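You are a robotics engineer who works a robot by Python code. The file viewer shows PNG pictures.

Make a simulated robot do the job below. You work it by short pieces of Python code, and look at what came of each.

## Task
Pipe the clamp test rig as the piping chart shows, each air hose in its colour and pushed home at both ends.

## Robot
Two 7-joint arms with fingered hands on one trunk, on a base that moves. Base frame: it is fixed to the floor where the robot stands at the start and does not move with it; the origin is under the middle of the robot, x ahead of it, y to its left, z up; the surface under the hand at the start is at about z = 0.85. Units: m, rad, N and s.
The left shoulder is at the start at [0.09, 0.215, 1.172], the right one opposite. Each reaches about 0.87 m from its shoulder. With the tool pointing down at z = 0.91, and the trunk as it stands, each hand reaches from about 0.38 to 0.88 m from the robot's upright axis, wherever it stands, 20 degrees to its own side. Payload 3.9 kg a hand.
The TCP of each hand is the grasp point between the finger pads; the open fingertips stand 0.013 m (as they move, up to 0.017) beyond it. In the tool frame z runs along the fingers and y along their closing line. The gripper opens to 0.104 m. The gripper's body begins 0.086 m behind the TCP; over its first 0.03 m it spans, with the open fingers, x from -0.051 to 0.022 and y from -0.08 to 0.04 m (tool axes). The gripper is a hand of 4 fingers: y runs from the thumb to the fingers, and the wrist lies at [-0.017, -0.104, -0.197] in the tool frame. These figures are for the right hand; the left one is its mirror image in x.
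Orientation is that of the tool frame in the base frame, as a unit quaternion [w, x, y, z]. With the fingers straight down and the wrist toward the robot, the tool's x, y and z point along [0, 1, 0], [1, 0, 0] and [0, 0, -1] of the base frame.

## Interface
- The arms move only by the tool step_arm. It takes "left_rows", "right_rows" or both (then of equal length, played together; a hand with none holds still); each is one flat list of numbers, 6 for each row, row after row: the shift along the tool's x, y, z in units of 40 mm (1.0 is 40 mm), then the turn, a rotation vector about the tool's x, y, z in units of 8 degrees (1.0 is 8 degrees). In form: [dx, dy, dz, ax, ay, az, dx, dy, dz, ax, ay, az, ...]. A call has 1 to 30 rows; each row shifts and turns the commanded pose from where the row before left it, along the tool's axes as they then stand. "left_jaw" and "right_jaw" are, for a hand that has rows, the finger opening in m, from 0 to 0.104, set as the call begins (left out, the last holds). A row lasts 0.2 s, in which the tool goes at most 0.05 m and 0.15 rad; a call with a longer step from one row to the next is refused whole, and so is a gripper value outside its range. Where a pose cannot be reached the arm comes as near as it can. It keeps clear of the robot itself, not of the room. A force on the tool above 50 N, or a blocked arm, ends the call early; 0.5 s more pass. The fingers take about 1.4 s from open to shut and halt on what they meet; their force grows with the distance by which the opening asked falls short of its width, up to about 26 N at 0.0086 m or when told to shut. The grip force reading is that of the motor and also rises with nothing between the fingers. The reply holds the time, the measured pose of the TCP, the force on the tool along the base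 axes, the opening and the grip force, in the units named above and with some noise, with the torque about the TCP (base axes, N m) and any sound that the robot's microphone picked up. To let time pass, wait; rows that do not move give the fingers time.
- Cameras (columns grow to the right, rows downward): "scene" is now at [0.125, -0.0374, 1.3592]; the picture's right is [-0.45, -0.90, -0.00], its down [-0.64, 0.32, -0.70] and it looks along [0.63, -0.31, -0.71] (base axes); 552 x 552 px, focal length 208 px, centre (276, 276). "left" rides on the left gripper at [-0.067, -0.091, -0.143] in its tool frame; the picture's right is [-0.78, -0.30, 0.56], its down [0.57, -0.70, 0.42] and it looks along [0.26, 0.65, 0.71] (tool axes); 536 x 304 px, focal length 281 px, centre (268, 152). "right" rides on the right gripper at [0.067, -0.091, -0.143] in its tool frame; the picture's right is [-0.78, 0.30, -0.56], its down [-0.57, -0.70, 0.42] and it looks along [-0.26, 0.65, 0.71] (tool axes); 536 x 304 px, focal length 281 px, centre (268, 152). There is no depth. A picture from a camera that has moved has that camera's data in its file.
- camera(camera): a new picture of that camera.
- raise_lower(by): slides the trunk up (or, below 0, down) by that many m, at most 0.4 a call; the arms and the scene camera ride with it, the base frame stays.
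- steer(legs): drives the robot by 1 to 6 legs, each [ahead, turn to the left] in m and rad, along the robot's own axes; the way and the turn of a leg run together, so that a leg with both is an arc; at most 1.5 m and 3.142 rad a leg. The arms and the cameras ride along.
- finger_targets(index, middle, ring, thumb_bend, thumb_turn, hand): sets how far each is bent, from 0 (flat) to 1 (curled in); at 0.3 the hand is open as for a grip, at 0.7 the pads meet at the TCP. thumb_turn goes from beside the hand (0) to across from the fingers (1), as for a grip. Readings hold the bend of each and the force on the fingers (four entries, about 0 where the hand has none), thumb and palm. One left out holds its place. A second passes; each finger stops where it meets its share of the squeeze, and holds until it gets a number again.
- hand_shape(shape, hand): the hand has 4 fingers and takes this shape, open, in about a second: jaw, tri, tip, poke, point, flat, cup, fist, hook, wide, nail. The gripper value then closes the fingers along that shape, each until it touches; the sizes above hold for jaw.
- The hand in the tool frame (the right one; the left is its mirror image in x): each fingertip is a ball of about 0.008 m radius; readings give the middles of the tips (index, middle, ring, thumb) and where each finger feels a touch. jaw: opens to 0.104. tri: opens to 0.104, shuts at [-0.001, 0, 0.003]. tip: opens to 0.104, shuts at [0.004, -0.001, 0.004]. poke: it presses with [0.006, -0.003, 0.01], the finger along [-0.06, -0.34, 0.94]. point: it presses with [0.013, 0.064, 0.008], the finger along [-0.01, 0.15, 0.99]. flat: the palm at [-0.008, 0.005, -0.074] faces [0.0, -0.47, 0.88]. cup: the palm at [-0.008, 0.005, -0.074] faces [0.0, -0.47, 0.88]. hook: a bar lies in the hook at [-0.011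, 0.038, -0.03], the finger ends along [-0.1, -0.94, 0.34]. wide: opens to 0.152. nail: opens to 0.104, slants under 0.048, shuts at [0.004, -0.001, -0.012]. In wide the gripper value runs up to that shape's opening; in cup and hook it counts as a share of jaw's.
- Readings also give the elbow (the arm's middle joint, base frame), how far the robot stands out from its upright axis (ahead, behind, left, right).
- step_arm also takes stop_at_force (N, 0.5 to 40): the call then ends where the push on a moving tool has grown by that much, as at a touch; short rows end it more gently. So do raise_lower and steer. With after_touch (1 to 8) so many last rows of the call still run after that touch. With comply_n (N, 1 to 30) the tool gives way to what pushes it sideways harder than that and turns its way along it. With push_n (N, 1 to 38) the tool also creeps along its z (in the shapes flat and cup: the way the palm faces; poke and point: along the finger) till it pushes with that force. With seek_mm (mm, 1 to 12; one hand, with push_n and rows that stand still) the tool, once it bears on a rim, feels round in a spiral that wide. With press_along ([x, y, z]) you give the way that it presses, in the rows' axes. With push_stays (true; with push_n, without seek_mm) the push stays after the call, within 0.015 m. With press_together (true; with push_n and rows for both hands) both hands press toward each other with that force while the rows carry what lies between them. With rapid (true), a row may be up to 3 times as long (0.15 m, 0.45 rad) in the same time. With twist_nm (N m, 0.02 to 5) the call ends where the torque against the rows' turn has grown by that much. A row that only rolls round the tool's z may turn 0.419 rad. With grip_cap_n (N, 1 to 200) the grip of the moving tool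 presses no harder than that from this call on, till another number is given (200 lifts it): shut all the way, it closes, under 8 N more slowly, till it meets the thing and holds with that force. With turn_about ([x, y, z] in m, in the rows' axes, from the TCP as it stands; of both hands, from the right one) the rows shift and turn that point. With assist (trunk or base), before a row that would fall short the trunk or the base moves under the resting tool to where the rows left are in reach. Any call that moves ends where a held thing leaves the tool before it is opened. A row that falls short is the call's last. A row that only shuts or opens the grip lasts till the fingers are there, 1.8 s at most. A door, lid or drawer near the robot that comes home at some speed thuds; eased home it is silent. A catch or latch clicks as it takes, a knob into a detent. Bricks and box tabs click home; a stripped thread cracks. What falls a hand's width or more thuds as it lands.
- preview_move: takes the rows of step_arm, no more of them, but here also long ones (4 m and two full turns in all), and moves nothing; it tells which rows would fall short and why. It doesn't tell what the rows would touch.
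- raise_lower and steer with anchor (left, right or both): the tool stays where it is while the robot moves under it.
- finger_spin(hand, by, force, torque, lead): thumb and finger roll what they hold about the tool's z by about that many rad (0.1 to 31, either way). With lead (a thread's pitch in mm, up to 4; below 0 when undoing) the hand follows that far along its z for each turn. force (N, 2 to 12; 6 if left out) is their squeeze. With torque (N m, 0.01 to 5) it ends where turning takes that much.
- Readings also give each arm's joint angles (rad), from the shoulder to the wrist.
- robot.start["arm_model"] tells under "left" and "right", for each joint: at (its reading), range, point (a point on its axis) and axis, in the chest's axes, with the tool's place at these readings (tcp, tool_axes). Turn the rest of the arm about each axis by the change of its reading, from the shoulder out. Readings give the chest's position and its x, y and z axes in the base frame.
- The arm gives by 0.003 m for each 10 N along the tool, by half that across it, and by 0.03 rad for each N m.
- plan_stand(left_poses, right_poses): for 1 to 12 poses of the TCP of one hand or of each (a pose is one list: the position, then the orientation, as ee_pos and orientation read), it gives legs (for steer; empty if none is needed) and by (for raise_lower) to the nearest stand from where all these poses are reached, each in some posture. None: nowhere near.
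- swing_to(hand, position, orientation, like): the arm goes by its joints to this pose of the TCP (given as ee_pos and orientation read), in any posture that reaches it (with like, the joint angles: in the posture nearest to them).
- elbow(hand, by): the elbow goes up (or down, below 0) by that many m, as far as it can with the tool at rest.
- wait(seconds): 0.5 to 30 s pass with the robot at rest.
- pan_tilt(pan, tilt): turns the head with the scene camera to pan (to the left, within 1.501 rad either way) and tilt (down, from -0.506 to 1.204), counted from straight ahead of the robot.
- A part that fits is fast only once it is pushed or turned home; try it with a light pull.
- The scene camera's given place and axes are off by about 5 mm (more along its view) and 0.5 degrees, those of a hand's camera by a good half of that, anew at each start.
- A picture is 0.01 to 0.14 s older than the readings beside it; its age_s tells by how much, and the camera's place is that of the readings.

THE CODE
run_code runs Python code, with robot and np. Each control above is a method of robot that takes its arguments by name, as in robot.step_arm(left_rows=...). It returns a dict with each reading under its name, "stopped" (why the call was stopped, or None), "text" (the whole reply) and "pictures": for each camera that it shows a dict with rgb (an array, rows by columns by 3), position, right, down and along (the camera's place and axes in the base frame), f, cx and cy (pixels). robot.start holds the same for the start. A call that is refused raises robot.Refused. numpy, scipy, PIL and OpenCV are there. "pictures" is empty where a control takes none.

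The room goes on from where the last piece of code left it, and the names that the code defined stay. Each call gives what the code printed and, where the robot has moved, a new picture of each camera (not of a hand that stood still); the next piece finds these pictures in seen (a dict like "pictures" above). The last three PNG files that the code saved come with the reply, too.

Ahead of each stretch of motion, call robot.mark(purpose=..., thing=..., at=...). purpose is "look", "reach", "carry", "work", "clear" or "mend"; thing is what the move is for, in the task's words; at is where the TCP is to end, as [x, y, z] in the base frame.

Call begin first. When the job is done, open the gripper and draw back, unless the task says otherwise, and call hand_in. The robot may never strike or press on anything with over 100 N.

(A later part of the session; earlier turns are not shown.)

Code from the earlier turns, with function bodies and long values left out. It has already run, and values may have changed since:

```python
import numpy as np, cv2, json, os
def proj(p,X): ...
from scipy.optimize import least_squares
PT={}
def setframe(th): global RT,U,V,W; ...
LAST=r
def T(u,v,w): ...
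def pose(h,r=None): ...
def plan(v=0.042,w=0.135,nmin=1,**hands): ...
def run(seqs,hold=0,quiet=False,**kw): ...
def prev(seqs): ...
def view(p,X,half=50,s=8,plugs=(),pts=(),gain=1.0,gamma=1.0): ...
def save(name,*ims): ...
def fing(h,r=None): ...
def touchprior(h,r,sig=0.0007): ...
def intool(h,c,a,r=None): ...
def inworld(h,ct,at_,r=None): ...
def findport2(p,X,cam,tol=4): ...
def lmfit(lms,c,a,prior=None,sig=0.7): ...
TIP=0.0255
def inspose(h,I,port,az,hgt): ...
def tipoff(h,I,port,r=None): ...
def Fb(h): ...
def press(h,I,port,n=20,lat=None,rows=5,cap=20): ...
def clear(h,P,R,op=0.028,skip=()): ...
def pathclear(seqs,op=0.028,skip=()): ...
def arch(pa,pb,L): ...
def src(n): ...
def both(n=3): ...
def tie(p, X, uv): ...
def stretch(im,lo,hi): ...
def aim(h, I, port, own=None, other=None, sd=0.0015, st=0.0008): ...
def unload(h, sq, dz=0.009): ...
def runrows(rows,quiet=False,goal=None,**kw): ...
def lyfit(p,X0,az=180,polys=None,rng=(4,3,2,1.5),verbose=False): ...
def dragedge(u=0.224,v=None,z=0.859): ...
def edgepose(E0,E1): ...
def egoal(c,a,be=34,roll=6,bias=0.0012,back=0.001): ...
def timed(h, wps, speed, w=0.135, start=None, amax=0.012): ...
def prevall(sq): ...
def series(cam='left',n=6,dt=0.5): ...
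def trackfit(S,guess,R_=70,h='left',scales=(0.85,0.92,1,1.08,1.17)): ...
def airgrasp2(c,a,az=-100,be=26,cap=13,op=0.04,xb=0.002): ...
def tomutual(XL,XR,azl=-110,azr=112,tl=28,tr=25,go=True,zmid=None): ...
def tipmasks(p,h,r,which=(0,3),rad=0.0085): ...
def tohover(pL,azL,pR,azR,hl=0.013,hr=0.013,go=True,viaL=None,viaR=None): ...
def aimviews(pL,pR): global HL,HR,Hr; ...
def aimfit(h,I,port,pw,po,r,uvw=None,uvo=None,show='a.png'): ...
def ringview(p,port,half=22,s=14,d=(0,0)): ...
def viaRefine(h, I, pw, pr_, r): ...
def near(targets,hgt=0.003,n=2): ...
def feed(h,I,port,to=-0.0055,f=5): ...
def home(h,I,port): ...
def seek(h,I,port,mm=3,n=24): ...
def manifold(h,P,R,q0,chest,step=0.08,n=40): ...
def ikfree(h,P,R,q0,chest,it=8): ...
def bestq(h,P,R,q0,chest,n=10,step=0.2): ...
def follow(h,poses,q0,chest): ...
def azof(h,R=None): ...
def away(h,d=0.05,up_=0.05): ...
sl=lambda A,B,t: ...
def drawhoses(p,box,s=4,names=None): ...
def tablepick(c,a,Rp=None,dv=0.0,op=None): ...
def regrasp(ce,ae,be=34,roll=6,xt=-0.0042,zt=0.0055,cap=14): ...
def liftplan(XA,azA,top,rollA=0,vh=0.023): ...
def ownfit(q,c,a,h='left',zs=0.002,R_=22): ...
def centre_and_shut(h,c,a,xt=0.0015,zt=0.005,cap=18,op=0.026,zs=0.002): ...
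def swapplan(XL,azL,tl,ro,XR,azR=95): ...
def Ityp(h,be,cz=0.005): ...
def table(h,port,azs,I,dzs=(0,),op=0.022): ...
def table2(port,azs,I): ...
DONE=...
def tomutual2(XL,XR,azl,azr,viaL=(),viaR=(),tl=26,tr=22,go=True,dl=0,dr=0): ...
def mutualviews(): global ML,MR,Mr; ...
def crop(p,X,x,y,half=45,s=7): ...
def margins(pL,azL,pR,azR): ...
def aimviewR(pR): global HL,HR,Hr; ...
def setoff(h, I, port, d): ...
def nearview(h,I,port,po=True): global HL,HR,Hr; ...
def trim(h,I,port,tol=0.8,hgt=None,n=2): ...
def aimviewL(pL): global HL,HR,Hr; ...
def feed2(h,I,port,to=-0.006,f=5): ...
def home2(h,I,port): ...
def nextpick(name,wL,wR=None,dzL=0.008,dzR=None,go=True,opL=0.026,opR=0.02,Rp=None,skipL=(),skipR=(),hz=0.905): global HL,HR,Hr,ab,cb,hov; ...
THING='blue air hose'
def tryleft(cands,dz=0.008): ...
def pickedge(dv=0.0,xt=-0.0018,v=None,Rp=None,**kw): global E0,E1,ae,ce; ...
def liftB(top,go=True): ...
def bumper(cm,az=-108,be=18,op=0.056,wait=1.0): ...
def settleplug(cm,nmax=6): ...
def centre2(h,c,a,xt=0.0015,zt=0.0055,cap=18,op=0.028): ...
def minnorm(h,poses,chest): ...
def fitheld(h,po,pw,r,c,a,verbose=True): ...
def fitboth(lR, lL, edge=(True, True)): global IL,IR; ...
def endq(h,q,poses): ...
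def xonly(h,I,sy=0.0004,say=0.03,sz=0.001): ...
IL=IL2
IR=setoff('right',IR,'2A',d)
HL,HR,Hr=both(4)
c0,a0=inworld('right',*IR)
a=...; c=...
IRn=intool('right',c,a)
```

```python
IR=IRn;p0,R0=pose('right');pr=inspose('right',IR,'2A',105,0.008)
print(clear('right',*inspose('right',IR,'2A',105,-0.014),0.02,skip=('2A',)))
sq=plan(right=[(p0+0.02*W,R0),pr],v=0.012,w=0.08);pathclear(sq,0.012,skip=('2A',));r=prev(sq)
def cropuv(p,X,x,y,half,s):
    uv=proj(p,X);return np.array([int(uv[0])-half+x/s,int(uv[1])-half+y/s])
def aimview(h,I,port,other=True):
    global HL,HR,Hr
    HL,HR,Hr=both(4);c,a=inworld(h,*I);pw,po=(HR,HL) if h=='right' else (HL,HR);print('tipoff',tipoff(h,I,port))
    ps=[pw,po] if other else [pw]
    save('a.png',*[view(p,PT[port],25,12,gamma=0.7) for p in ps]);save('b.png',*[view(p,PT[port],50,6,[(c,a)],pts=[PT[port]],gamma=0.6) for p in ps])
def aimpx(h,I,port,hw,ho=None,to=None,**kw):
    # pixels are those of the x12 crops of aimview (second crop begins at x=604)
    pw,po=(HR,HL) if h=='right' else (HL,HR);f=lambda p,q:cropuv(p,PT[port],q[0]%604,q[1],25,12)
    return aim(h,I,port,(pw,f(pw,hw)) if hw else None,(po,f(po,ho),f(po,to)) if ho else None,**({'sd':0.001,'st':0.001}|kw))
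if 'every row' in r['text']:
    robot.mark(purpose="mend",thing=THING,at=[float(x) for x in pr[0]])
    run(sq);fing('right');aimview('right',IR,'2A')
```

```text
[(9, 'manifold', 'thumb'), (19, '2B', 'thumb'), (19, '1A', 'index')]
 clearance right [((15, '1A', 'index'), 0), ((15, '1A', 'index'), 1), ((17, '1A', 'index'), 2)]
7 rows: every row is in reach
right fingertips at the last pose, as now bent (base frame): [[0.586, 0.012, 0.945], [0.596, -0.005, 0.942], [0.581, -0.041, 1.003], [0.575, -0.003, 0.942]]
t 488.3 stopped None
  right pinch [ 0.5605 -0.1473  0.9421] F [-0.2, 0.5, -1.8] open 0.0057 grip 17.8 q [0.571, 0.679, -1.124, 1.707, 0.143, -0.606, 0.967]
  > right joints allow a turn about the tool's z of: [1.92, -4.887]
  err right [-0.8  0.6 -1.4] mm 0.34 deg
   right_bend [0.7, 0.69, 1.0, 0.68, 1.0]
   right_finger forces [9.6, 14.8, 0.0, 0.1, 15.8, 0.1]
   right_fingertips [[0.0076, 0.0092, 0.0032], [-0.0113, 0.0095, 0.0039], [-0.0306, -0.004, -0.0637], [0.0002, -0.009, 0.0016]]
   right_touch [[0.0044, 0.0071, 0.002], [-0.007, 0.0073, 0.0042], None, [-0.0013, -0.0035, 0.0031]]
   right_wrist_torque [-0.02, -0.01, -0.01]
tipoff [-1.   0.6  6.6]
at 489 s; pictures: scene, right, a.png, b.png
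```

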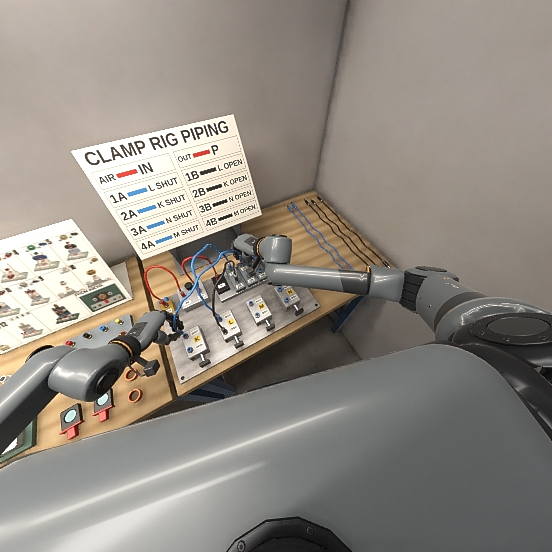

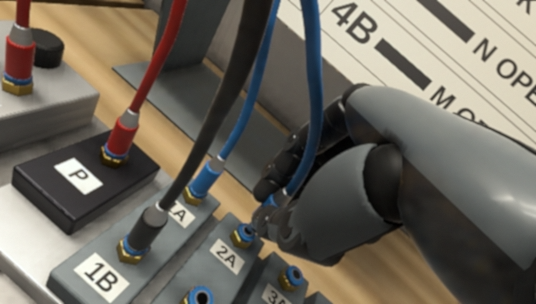

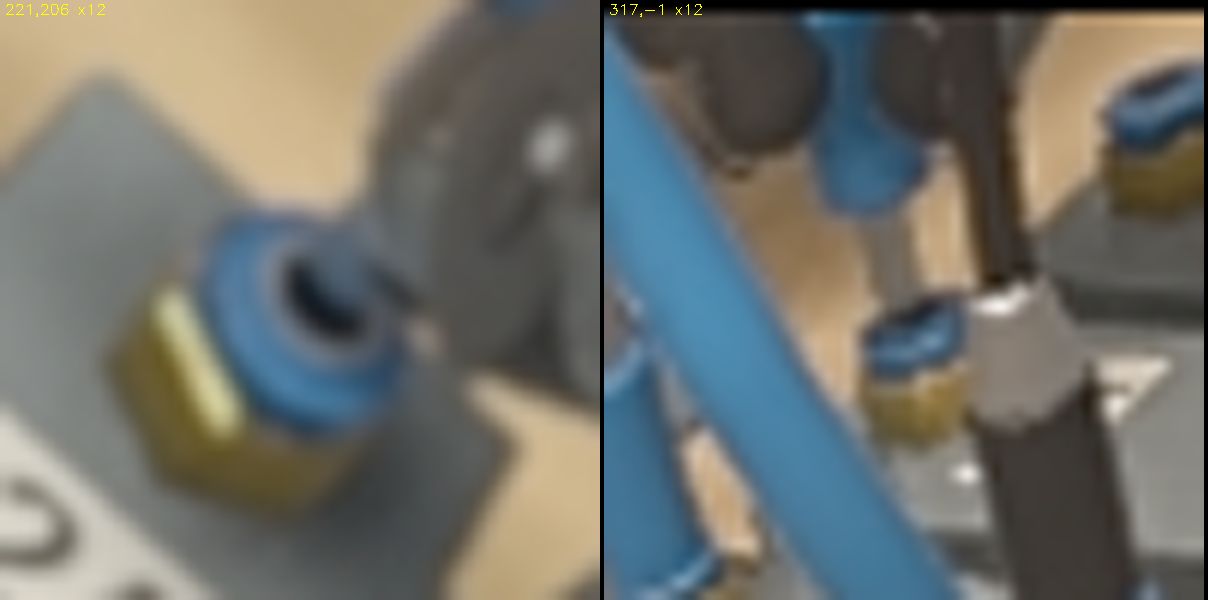

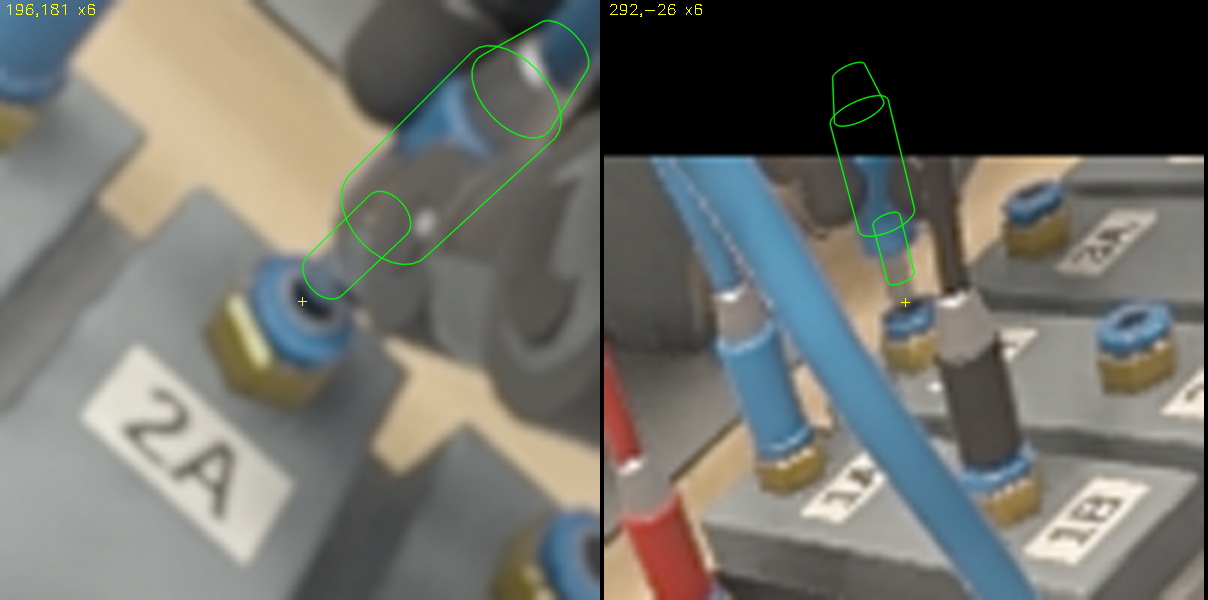

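```python
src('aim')
d=aimpx('right',IR,'2A',(325,298),(915,318),(900,297));print(d)
aimview('right',IR,'2A')
```

```text
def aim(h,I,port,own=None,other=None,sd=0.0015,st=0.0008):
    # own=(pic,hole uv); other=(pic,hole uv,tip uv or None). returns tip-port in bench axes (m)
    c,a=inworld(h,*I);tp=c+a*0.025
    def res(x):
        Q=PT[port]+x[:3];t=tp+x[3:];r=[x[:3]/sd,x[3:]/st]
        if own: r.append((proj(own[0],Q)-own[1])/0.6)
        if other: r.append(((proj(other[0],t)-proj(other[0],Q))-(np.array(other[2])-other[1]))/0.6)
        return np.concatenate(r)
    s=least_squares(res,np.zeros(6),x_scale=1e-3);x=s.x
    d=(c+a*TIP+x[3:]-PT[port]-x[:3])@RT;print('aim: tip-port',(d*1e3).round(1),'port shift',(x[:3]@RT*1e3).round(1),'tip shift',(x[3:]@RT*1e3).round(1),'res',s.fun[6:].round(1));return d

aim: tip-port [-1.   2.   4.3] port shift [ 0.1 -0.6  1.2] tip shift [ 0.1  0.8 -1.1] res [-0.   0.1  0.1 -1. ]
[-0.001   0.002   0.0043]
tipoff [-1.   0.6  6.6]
at 492 s; pictures: a.png, b.png
```

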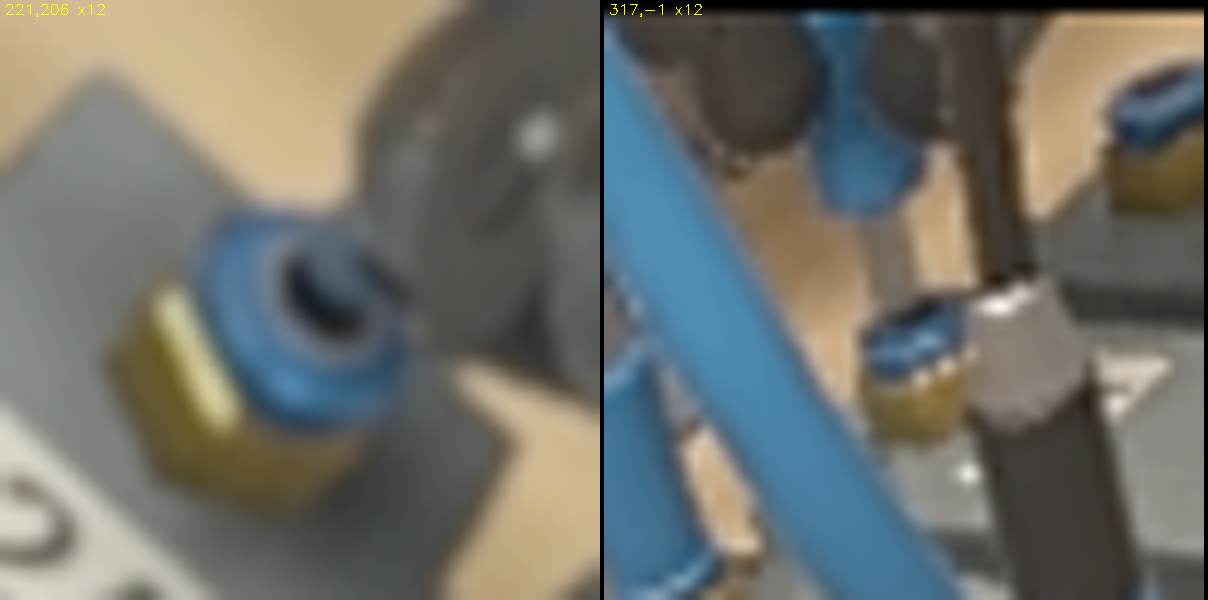

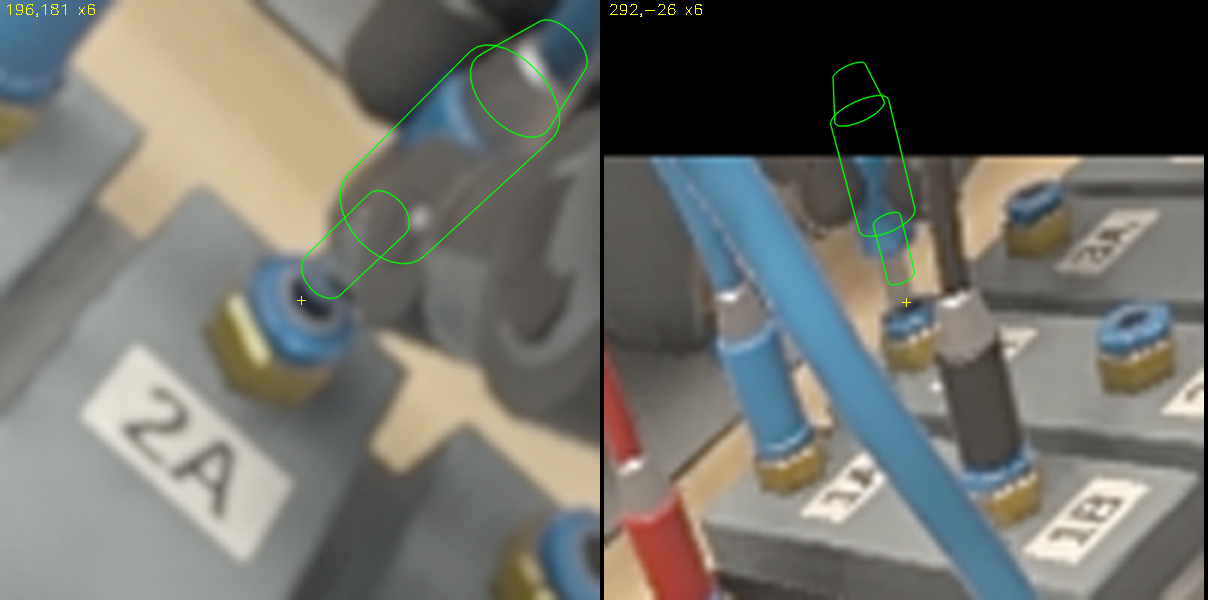

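```python
def aim2(h,I,port,hw,tw,ho,to,sd=0.0012,st=0.002,sw=0.8):
    pw,po=(HR,HL) if h=='right' else (HL,HR);f=lambda p,q:np.array(cropuv(p,PT[port],q[0]%604,q[1],25,12))
    c,a=inworld(h,*I);tp=c+a*0.025
    def res(x):
        Q=PT[port]+x[:3];t=tp+x[3:];r=[x[:3]/sd,x[3:]/st]
        r.append((proj(pw,Q)-f(pw,hw))/0.8)
        if tw: r.append(((proj(pw,t)-proj(pw,Q))-(f(pw,tw)-f(pw,hw)))/sw)
        if ho: r.append(((proj(po,t)-proj(po,Q))-(f(po,to)-f(po,ho)))/0.6)
        return np.concatenate(r)
    s=least_squares(res,np.zeros(6),x_scale=1e-3);x=s.x
    d=(c+a*TIP+x[3:]-PT[port]-x[:3])@RT;print('aim2: tip-port',(d*1e3).round(1),'port shift',(x[:3]@RT*1e3).round(1),'tip shift',(x[3:]@RT*1e3).round(1),'res',s.fun[6:].round(1));return d
print(TIP)
d2=aim2('right',IR,'2A',(325,298),(338,265),(915,318),(900,297))
d2=aim2('right',IR,'2A',(325,298),(342,262),(915,318),(897,297))
print(HR['position']@RT,HL['position']@RT,PT['2A']@RT,Fb('right'))
```

```text
0.0255
aim2: tip-port [-0.6  1.2  3.2] port shift [ 0.1 -0.6  1.2] tip shift [ 0.5  0.  -2.3] res [-0.3 -0.  -0.1 -0.6  0.7 -0.3]
aim2: tip-port [-0.2  1.2  3.1] port shift [ 0.  -0.6  1.2] tip shift [ 0.8 -0.  -2.3] res [-0.3 -0.  -0.1 -0.6  0.8 -0.3]
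[ 0.4239 -0.1297  1.0592] [0.2879 0.1268 1.1007] [ 0.5671 -0.1525  0.9086] [-0.1  0.5 -1.8]
at 492 s; pictures: none, as the robot has not moved
```

```python
def feed2(h,I,port,to=-0.006,f=5):
    o=tipoff(h,I,port)*1e-3;lat=T(-o[0],-o[1],0);R=pose(h)[1]
    z1=max(min(o[2]-0.001,0.002),o[2]-0.0045)   # side correction is finished above the collar
    n=max(2,int(round((z1-to)/0.0045)));dz=(to-z1)/n
    rows=list(R.T@(lat+(z1-o[2])*W)/0.04)+[0]*3
    for i in range(n): rows+=list(R.T@(dz*W)/0.04)+[0]*3
    r=runrows({h:rows},quiet=True,stop_at_force=f);o=tipoff(h,I,port);print(h,'feed',o,Fb(h),(r['stopped'] or '')[:22]);return o[2]<-2.0
IR=setoff('right',IR,'2A',(-0.0005,0.0014,0.0035))
robot.mark(purpose="work",thing=THING,at=[float(x) for x in pose('right')[0]-0.017*W])
ok=feed2('right',IR,'2A');print(ok)
if ok:
    F=Fb('right');ok=press('right',IR,'2A',24,lat=T(F[0],F[1],0)*0.00012,rows=6,cap=20);print(ok)
    if ok: DONE.add('2A')
aimview('right',IR,'2A')
```

```text
right feed [ 0.6 -0.1 -1.6] [-0.9  0.9 -0.6] stopped in row 3 (righ
False
tipoff [ 0.6 -0.1 -1.6]
at 493 s; pictures: scene, a.png, b.png
```

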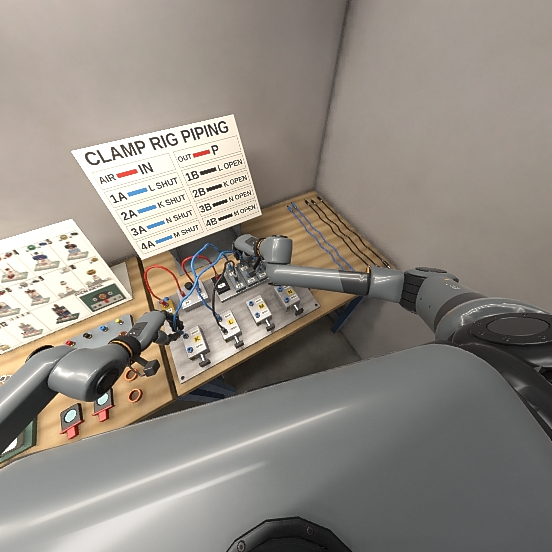

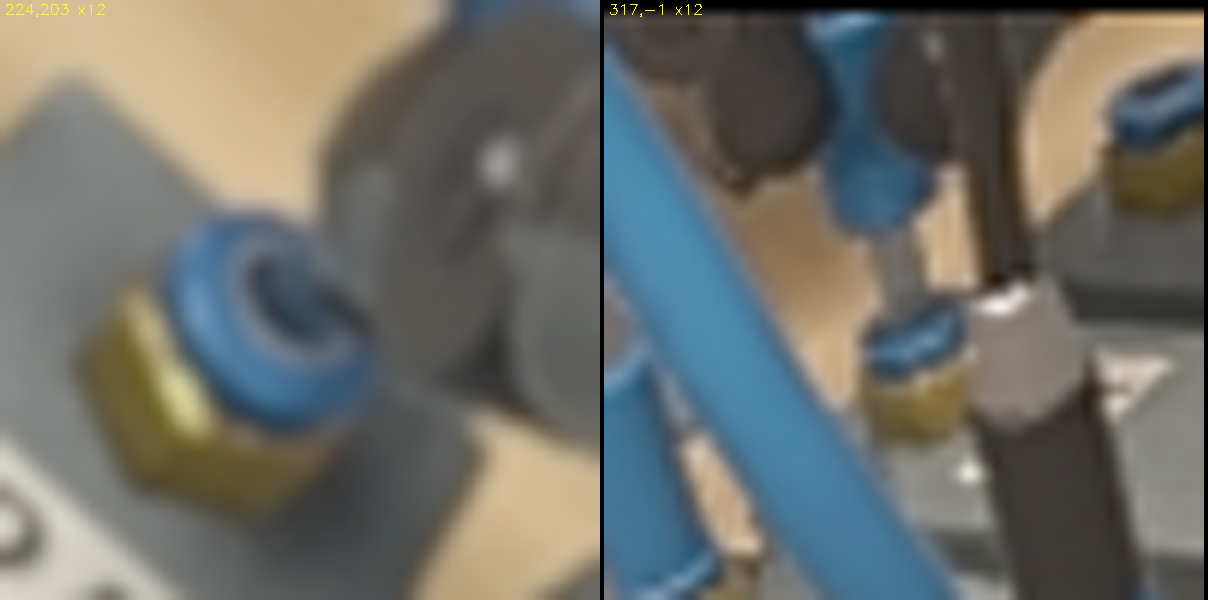

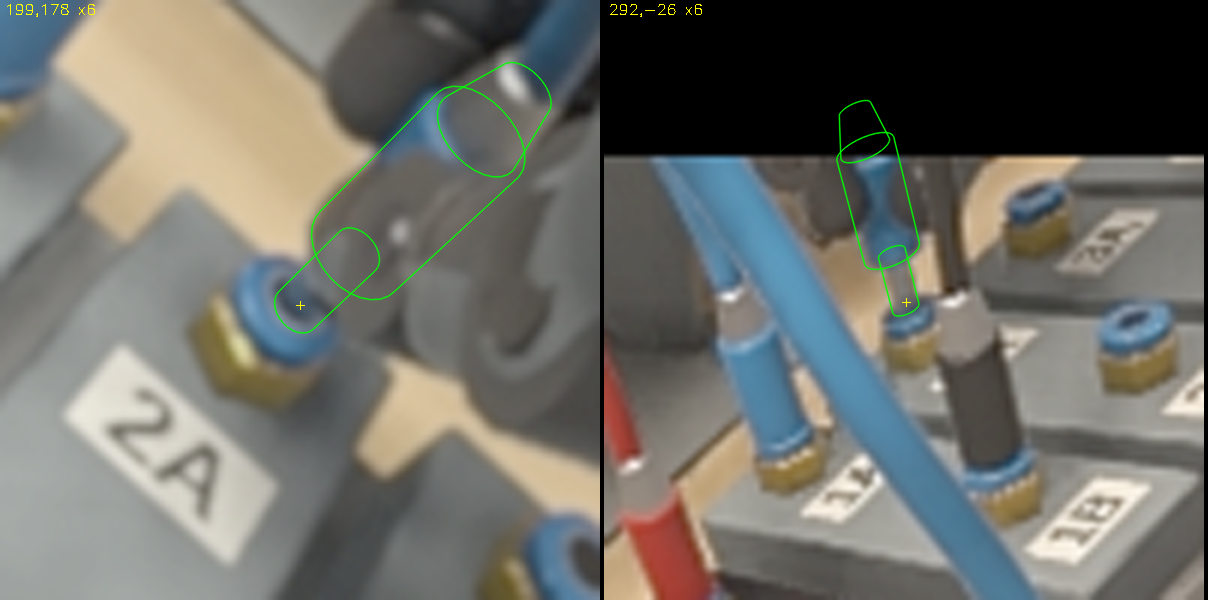

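```python
ok=seek('right',IR,'2A',mm=2);print(ok)
if ok: DONE.add('2A')
aimview('right',IR,'2A')
```

```text
t 500.7 stopped stopped in row 2 (right hand): it sank and bears again, or is held from two sides; the commanded pose is now the measured one
  right pinch [ 0.5618 -0.1481  0.9246] F [-3.5, -0.6, 3.0] open 0.0046 grip 19.6 q [0.511, 0.635, -1.094, 1.648, 0.056, -0.545, 0.96]
  > right joints allow a turn about the tool's z of: [1.571, -5.76]
  > the right tool went since the first touch: [0.0006, 0.0003, -0.0102]
  > heard: snap
  > stopped in row 2 (right hand): it sank and bears again, or is held from two sides; the commanded pose is now the measured one
seek [  1.9   0.5 -13.8] [-3.5  0.3  3. ]
True
tipoff [  1.9   0.5 -13.8]
at 501 s; pictures: scene, right, a.png, b.png
```

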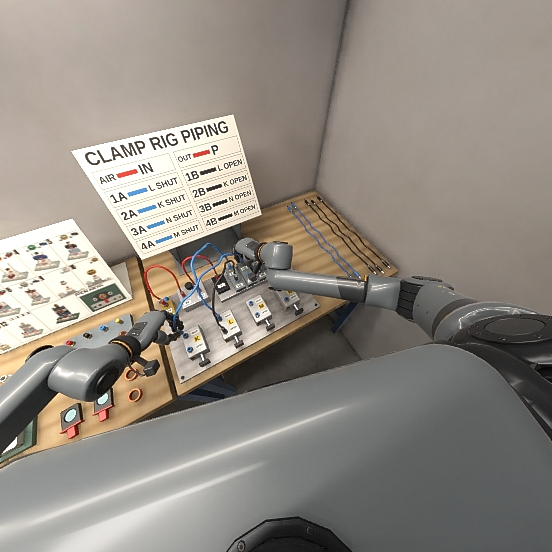

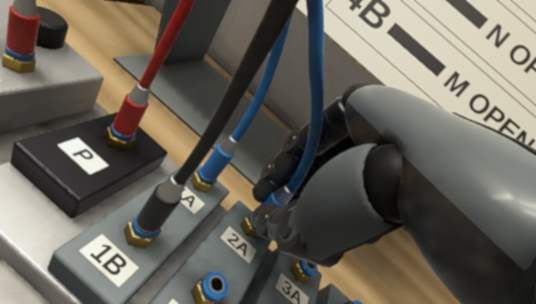

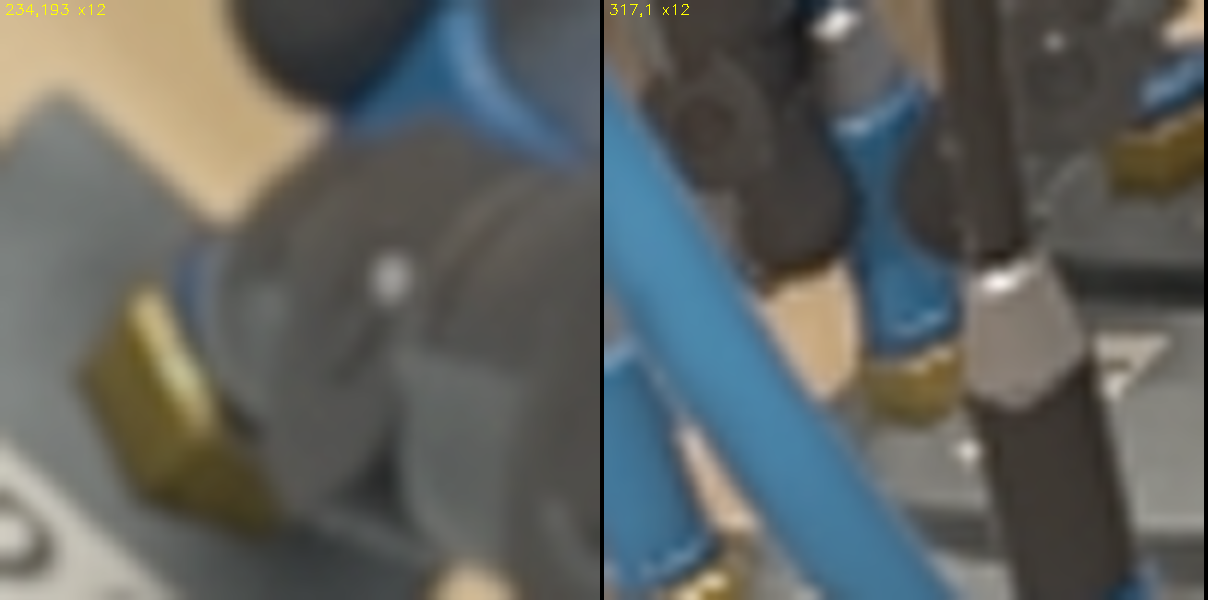

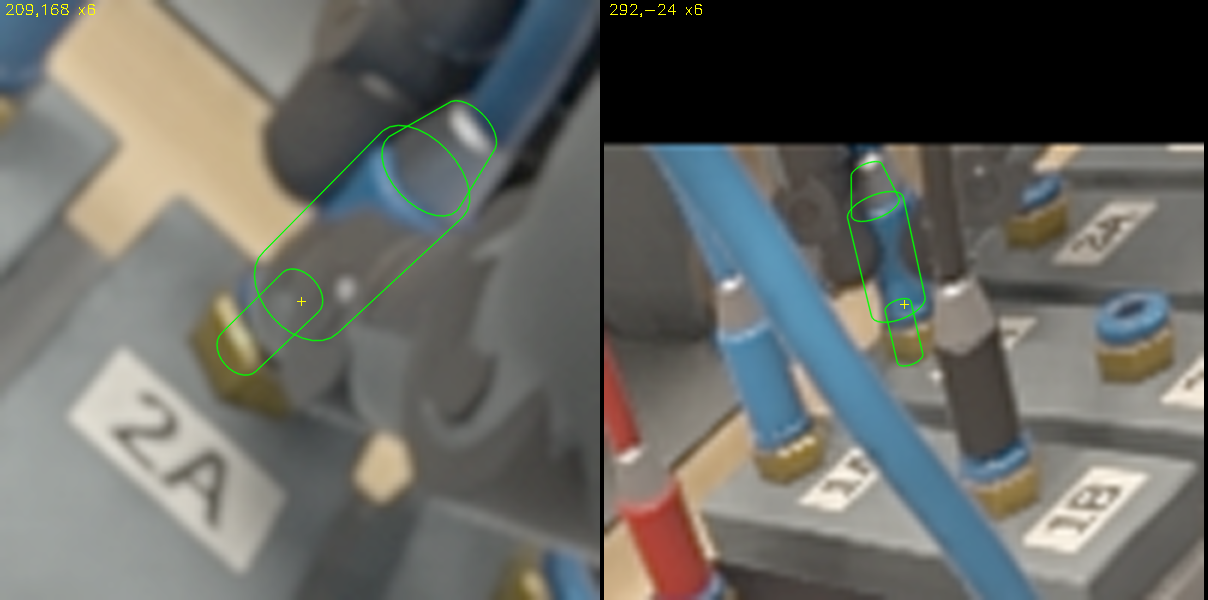

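```python
HL,HR,Hr=both(4)
c,a=inworld('left',*IL);print(tipoff('left',IL,'KS'),a@RT,Fb('left'))
save('a.png',view(HL,c+a*0.02,50,6,[(c,a)],pts=[PT['KS']],gamma=0.7),view(HL,c+a*0.02,50,6,gamma=0.7))
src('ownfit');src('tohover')
```

```text
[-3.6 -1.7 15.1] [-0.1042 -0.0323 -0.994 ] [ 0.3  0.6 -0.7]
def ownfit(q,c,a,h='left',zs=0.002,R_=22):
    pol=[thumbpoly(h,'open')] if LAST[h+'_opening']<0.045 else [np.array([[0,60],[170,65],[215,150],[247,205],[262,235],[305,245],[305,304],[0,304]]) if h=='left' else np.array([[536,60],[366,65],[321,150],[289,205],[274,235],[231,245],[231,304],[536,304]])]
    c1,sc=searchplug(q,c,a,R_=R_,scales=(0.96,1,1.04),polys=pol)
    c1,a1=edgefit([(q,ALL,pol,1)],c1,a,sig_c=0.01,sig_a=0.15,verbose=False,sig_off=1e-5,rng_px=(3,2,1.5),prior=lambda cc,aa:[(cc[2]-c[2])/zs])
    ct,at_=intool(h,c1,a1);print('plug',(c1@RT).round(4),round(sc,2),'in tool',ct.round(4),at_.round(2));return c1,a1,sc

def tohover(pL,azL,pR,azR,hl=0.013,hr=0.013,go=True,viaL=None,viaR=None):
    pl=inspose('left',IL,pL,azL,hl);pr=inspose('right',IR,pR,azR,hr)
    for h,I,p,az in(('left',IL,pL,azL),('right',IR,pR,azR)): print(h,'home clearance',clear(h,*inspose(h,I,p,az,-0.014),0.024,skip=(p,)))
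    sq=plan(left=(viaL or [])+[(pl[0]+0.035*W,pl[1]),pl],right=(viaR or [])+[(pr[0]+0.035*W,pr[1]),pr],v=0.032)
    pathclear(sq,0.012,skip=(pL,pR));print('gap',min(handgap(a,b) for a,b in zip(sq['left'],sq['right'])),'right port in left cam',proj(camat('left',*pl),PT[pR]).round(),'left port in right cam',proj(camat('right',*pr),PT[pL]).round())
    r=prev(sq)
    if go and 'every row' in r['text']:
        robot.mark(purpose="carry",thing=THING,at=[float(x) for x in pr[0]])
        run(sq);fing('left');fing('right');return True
at 504 s; pictures: a.png
```

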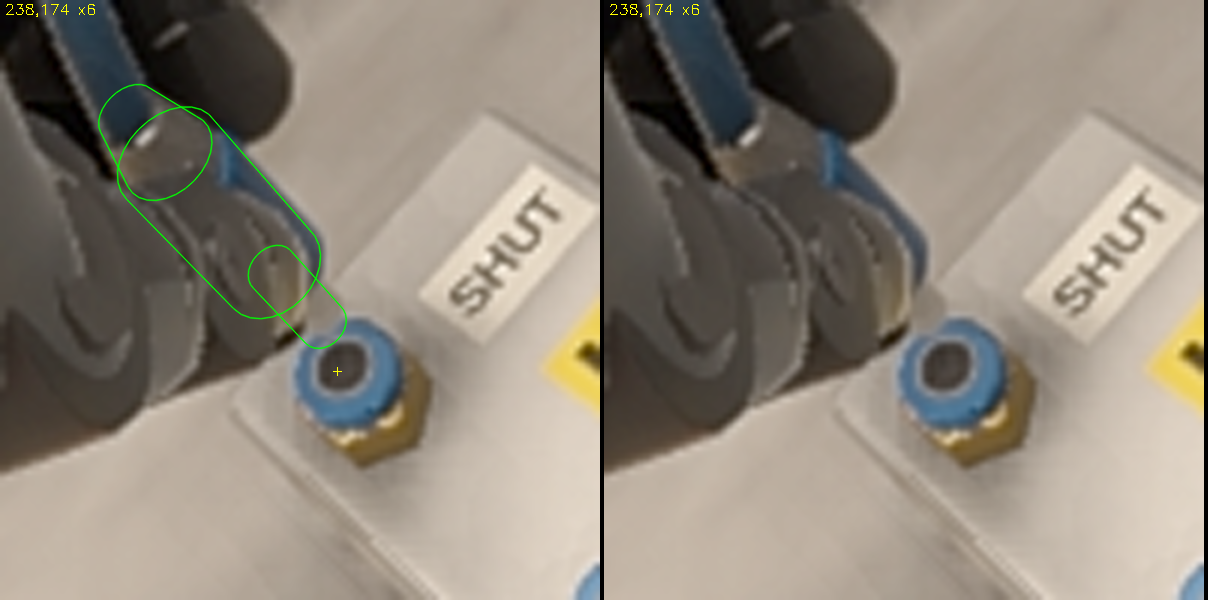

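```python
pl=inspose('left',IL,'KS',-115,0.006)
sq=plan(left=[pl],v=0.012);print(len(sq['left']))
r=prev(sq)
if 'every row' in r['text']:
    robot.mark(purpose="carry",thing=THING,at=[float(x) for x in pl[0]])
    run(sq);fing('left')
HL,HR,Hr=both(4)
c,a=inworld('left',*IL);print(tipoff('left',IL,'KS'),a@RT,Fb('left'))
save('a.png',view(HL,PT['KS'],25,12,[(c,a)],pts=[PT['KS']],gamma=0.7),view(HL,PT['KS'],25,12,gamma=0.7))
save('b.png',view(HL,c+a*0.02,50,6,[(c,a)],pts=[PT['KS']],gamma=0.7),view(HL,c+a*0.02,50,6,gamma=0.7))
```

```text
1
1 rows: every row is in reach
left fingertips at the last pose, as now bent (base frame): [[0.365, 0.2, 0.954], [0.364, 0.22, 0.953], [0.348, 0.251, 1.013], [0.347, 0.212, 0.951]]
t 507.3 stopped None
  left pinch [0.3976 0.1064 0.9536] F [0.2, 0.6, -0.8] open 0.0011 grip 12.7 q [-0.648, 1.035, -0.049, 2.314, -2.555, 0.518, -2.674]
  > left joints allow a turn about the tool's z of: [0.349, -0.349]
  err left [-0.9  1.3 -0.3] mm 0.41 deg
   left_bend [0.67, 0.71, 1.0, 0.67, 1.0]
   left_finger forces [10.3, 9.8, 0.0, 0.0, 12.4, 0.0]
   left_fingertips [[-0.0086, 0.0102, 0.0055], [0.011, 0.0043, 0.0023], [0.0297, -0.0039, -0.0635], [0.0001, -0.0113, 0.0023]]
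   left_touch [[-0.0035, 0.0062, 0.0036], [0.0053, 0.0021, 0.0038], None, [0.0002, -0.0043, 0.0031]]
   left_wrist_torque [-0.03, 0.02, -0.01]
[-1.1  1.1  5.7] [-0.0029 -0.0066 -1.    ] [ 0.4  0.5 -0.8]
at 507 s; pictures: scene, left, a.png, b.png
```

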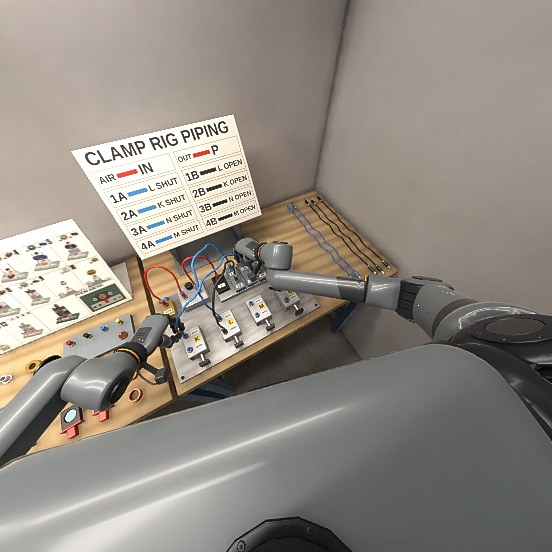

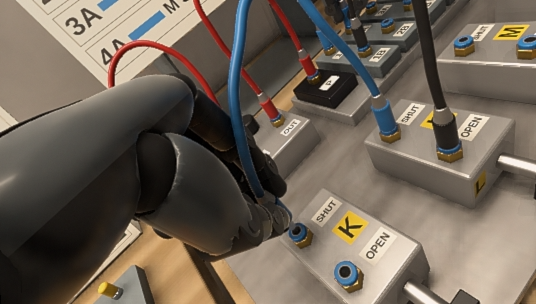

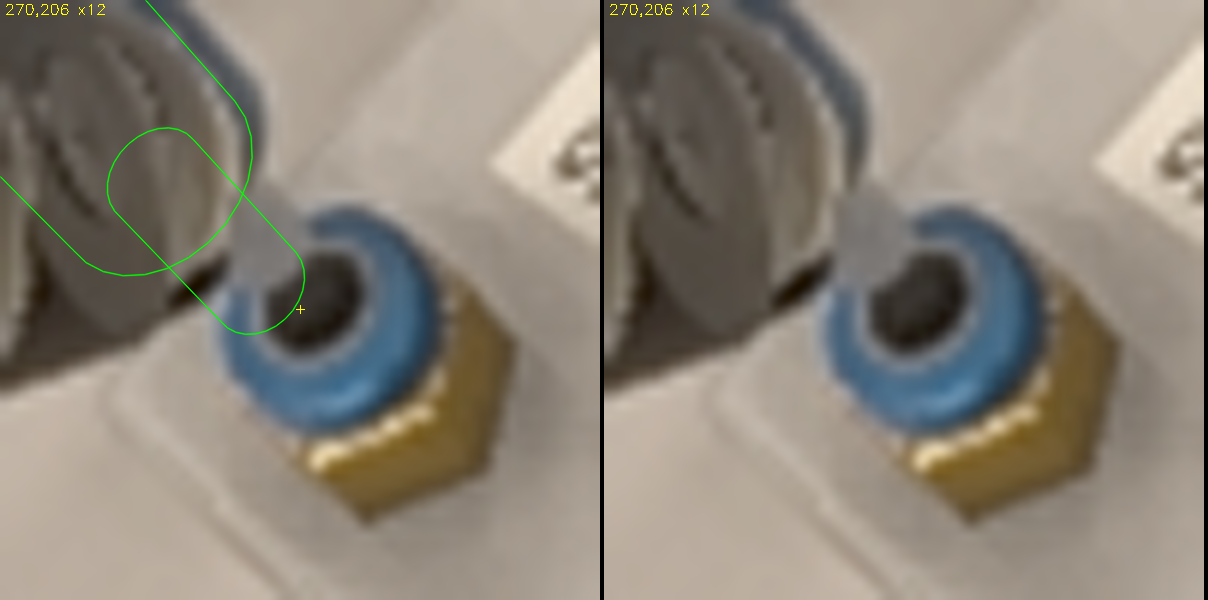

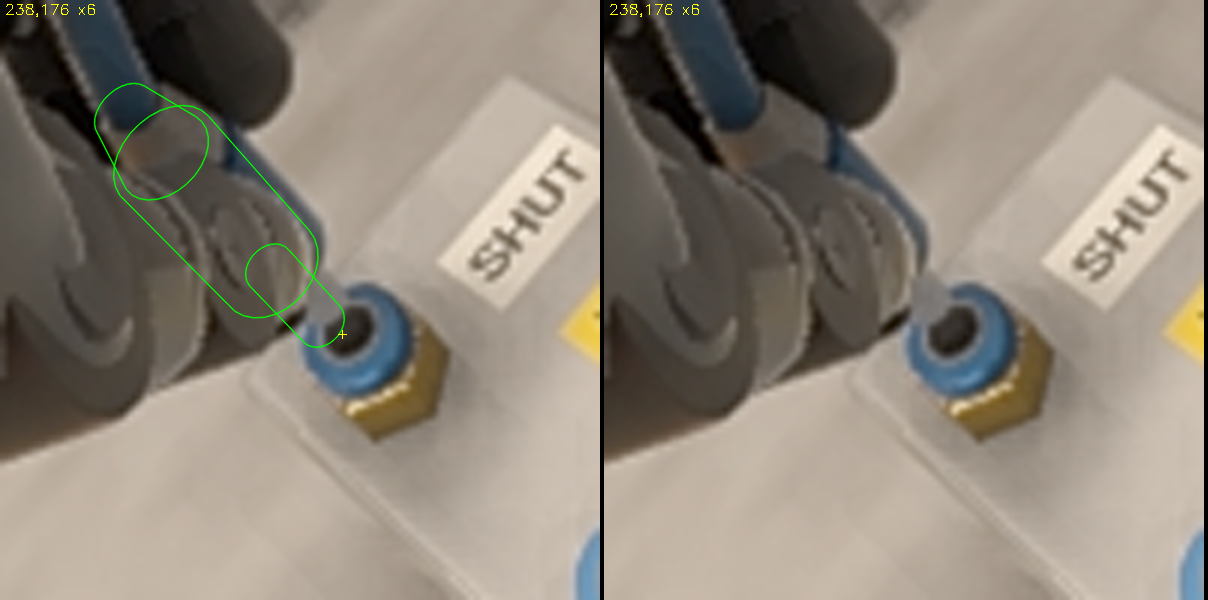

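```python
def circum(h):
    P=[np.array(x) for x in (LAST[h+'_touch'][0],LAST[h+'_touch'][1],LAST[h+'_touch'][3])]
    A_=2*np.array([P[1][:2]-P[0][:2],P[2][:2]-P[0][:2]]);b=[P[1][:2]@P[1][:2]-P[0][:2]@P[0][:2],P[2][:2]@P[2][:2]-P[0][:2]@P[0][:2]]
    x=np.linalg.solve(A_,b);return np.r_[x,np.mean([p[2] for p in P])],np.linalg.norm(x-P[0][:2])
g,rad=circum('left');print(g,rad)
def ptfit(h,I,pic,obs,g=None,sg=0.0008,sz=0.002,sa=0.1):
    # obs: list of (t along the axis, pixel, sigma)
    p,R=pose(h)
    def un(x): 
        a=I[1]+np.array([x[3],x[4],0]);return I[0]+x[:3],a/np.linalg.norm(a)
    def res(x):
        ct,at_=un(x);c,a=inworld(h,ct,at_);r=[(proj(pic,c+a*t)-uv)/s for t,uv,s in obs]
        r+=[x[:2]/0.003,[x[2]/sz],x[3:]/sa]
        if g is not None: r.append((ct+at_*(g[2]-ct[2])/at_[2]-g)[:2]/sg)
        return np.concatenate(r)
    s=least_squares(res,np.zeros(5),x_scale=[1e-3]*3+[0.03]*2);print('res',s.fun.round(1));return un(s.x)
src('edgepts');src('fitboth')
```

```text
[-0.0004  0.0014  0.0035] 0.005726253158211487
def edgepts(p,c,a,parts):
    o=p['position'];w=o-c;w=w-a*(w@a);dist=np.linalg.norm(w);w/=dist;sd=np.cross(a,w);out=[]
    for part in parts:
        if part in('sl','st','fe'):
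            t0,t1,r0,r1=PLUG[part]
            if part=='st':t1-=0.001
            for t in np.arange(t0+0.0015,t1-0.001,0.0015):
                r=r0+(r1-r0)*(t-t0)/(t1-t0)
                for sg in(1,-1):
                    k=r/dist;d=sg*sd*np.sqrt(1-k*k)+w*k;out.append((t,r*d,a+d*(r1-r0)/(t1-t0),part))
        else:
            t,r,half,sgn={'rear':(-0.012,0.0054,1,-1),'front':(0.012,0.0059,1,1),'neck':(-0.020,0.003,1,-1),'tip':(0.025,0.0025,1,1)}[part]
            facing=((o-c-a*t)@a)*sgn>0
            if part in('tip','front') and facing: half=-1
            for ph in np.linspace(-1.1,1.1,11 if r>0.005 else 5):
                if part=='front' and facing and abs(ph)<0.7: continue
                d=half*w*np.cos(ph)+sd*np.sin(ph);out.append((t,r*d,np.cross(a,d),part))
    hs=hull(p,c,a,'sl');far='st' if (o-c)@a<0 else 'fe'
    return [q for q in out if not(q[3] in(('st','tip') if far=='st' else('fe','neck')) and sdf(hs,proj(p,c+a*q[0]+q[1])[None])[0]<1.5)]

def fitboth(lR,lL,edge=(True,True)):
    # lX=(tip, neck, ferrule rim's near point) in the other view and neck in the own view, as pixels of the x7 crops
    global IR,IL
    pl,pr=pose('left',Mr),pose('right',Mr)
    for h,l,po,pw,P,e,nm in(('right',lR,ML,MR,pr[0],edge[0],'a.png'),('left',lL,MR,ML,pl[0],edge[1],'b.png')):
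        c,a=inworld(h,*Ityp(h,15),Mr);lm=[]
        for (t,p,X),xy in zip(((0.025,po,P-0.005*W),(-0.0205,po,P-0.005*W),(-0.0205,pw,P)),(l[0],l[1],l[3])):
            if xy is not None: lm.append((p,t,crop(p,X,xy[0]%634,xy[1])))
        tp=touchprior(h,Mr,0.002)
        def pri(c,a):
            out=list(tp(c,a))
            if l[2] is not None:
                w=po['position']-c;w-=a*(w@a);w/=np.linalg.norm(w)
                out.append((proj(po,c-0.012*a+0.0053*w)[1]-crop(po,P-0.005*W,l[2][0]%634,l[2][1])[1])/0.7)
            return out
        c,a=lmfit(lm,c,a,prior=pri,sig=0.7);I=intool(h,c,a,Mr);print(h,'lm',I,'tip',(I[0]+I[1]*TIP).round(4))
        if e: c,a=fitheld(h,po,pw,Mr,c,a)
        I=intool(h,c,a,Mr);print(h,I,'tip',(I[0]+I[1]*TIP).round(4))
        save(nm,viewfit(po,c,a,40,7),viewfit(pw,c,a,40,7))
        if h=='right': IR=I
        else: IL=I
at 507 s; pictures: none, as the robot has not moved
```

```python
tipuv=np.array([270+275/12,206+248/12]);neckuv=np.array([238+138/6,176+110/6])
I1=ptfit('left',IL,HL,[(0.025,tipuv,0.6),(-0.0205,neckuv,0.8)],g);print(I1)
c,a=inworld('left',*I1)
def gprior(h,g,I,sg=0.0008,sz=0.002):
    def pri(c,a):
        ct,at_=intool(h,c,a);return list((ct+at_*(g[2]-ct[2])/at_[2]-g)[:2]/sg)+[(ct[2]-I[0][2])/sz]
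    return pri
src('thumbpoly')
print(tipoff('left',I1,'KS'),a@RT)
save('a.png',view(HL,PT['KS'],25,12,[(c,a)],pts=[PT['KS']],gamma=0.7),view(HL,c,50,6,[(c,a)],gamma=0.6))
```

```text
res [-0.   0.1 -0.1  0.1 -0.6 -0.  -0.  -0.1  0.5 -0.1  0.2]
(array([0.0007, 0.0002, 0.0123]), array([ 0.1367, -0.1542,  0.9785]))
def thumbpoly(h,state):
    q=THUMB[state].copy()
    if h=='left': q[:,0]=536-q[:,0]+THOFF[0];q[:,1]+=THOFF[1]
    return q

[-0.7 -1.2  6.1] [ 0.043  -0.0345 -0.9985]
at 507 s; pictures: a.png
```

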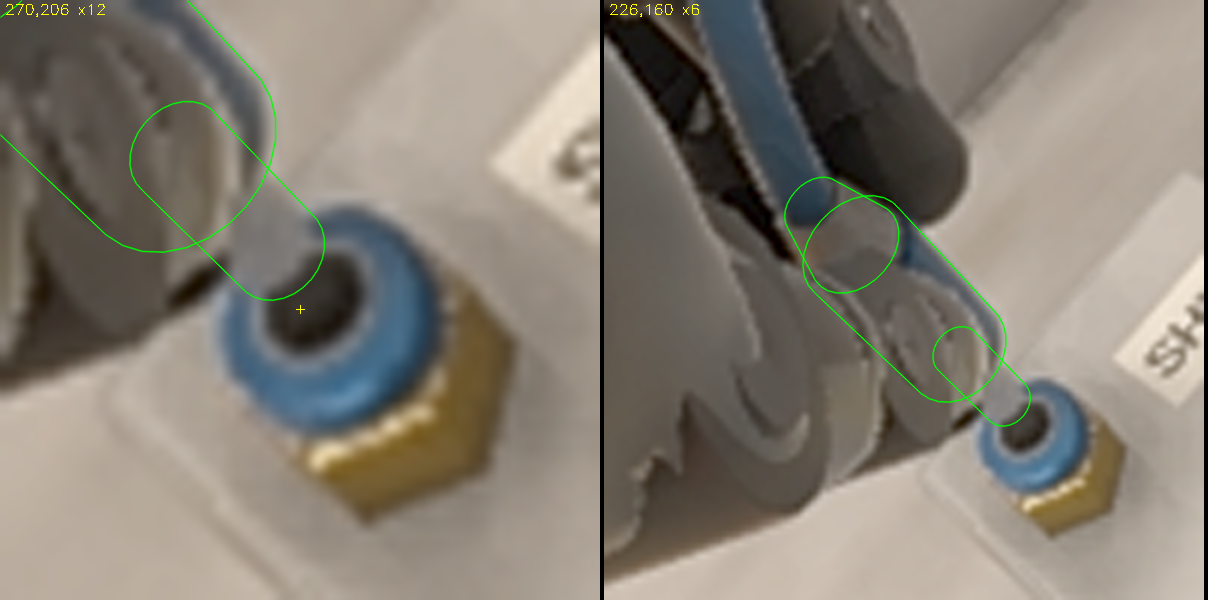

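```python
IL=I1
d=aim2('left',IL,'KS',(312,300),(272,244),None,None,sd=0.001,st=0.0008)
IL=setoff('left',IL,'KS',d)
ok=home2('left',IL,'KS');print(ok)
HL,HR,Hr=both(3)
save('a.png',view(HL,PT['KS'],50,6,gamma=0.7))
```

```text
aim2: tip-port [-0.4 -0.5  6.2] port shift [-0.2 -0.7 -0.1] tip shift [0.1 0.1 0.1] res [-0.2  0.3  0.2  0.1]
left feed [ 0.1 -0.3  2. ] [ 0.5 -0.1  1.1] stopped in row 3 (left
t 523.8 stopped stopped in row 2 (left hand): it sank and bears again, or is held from two sides; the commanded pose is now the measured one
  left pinch [0.3985 0.1013 0.921 ] F [0.1, 0.0, 2.8] open 0.0 grip 20.4 q [-0.654, 0.963, -0.141, 2.224, -2.704, 0.34, -2.67]
  > left joints allow a turn about the tool's z of: [0.873, -0.349]
  > the left tool went since the first touch: [-0.0004, -0.0043, -0.0286]
  > stopped in row 2 (left hand): it sank and bears again, or is held from two sides; the commanded pose is now the measured one
seek [  3.3  -6.8 -26. ] [ 0.1 -0.   2.8]
took 16.5
False
at 524 s; pictures: scene, left, a.png
```

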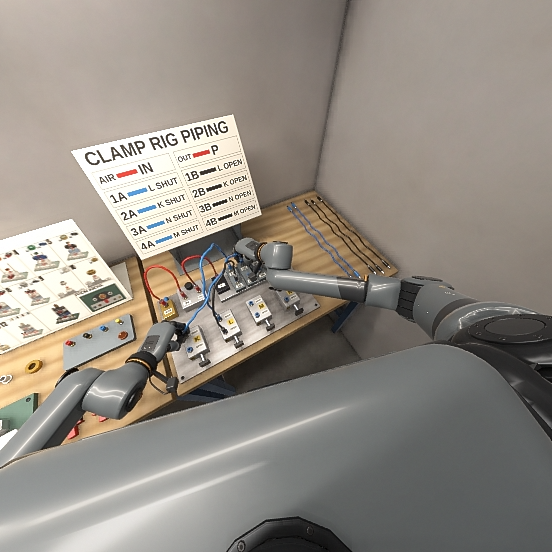

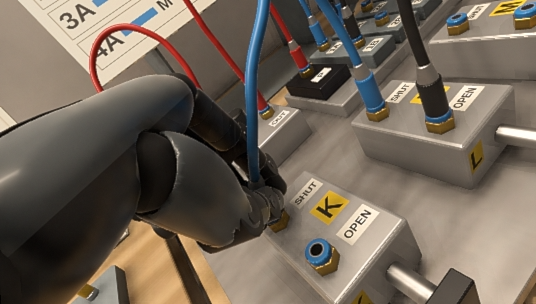

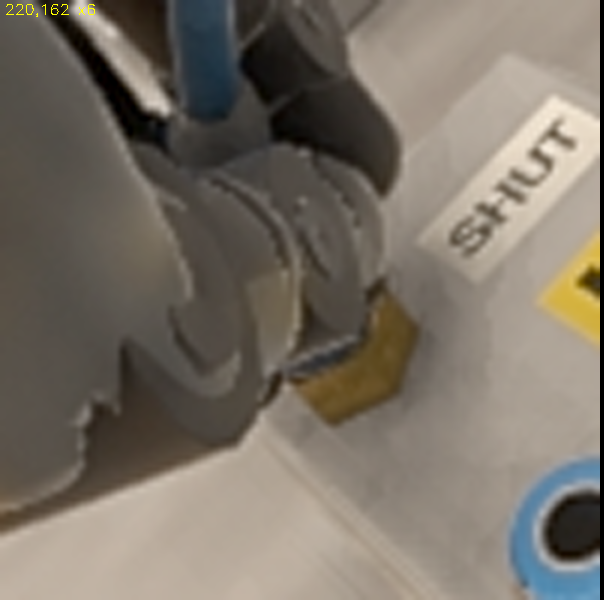

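```python
fing('left');print(LAST['left_opening'],Fb('left'))
p,R=pose('left');print(p@RT,PT['KS']@RT,(R.T@RT).T.round(2))
for i,x in enumerate(LAST['left_fingertips']): print(i,((p+R@np.array(x)-PT['KS'])@RT*1e3).round(1))
for i,x in enumerate(LAST['left_touch']):
    if x is not None: print('touch',i,((p+R@np.array(x)-PT['KS'])@RT*1e3).round(1))
S=robot.camera(camera='scene')['pictures']['scene']
c,a=inworld('left',*IL)
save('a.png',view(HL,PT['KS']+0.02*W,75,8,gamma=0.5))
save('b.png',view(S,PT['KS']+0.02*W,40,15,pts=[PT['KS']],gamma=0.6))
print(proj(HR,PT['KS']))
```

```text
left_bend [0.68, 0.75, 1.0, 0.71, 1.0]
   left_finger forces [19.6, 19.7, 0.0, 0.1, 18.5, 0.0]
   left_fingertips [[-0.0079, 0.0096, 0.0046], [0.0108, -0.0068, -0.0026], [0.0297, -0.0039, -0.0635], [-0.0032, -0.0004, -0.0002]]
   left_touch [[-0.0056, 0.0117, -0.0041], [0.0054, 0.0079, -0.0056], None, [-0.0011, 0.0025, -0.0001]]
   left_wrist_torque [0.0, -0.01, 0.01]
0.0 [ 0.1 -0.   2.8]
[0.3996 0.1058 0.9239] [0.4027 0.1089 0.9131] [[ 0.47  0.86  0.2 ]
 [ 0.87 -0.41 -0.26]
 [-0.14  0.29 -0.95]]
0 [  2.4 -15.2  10.4]
1 [-4.4  9.8  9.7]
2 [-5.3 40.9 65.5]
3 [-4.9 -5.7 11.3]
touch 0 [  3.6 -11.8  18.9]
touch 1 [ 5.1 -0.2 17.7]
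touch 3 [-1.5 -5.1 11.8]
[-1137.1914  -246.5445]
at 524 s; pictures: a.png, b.png
```

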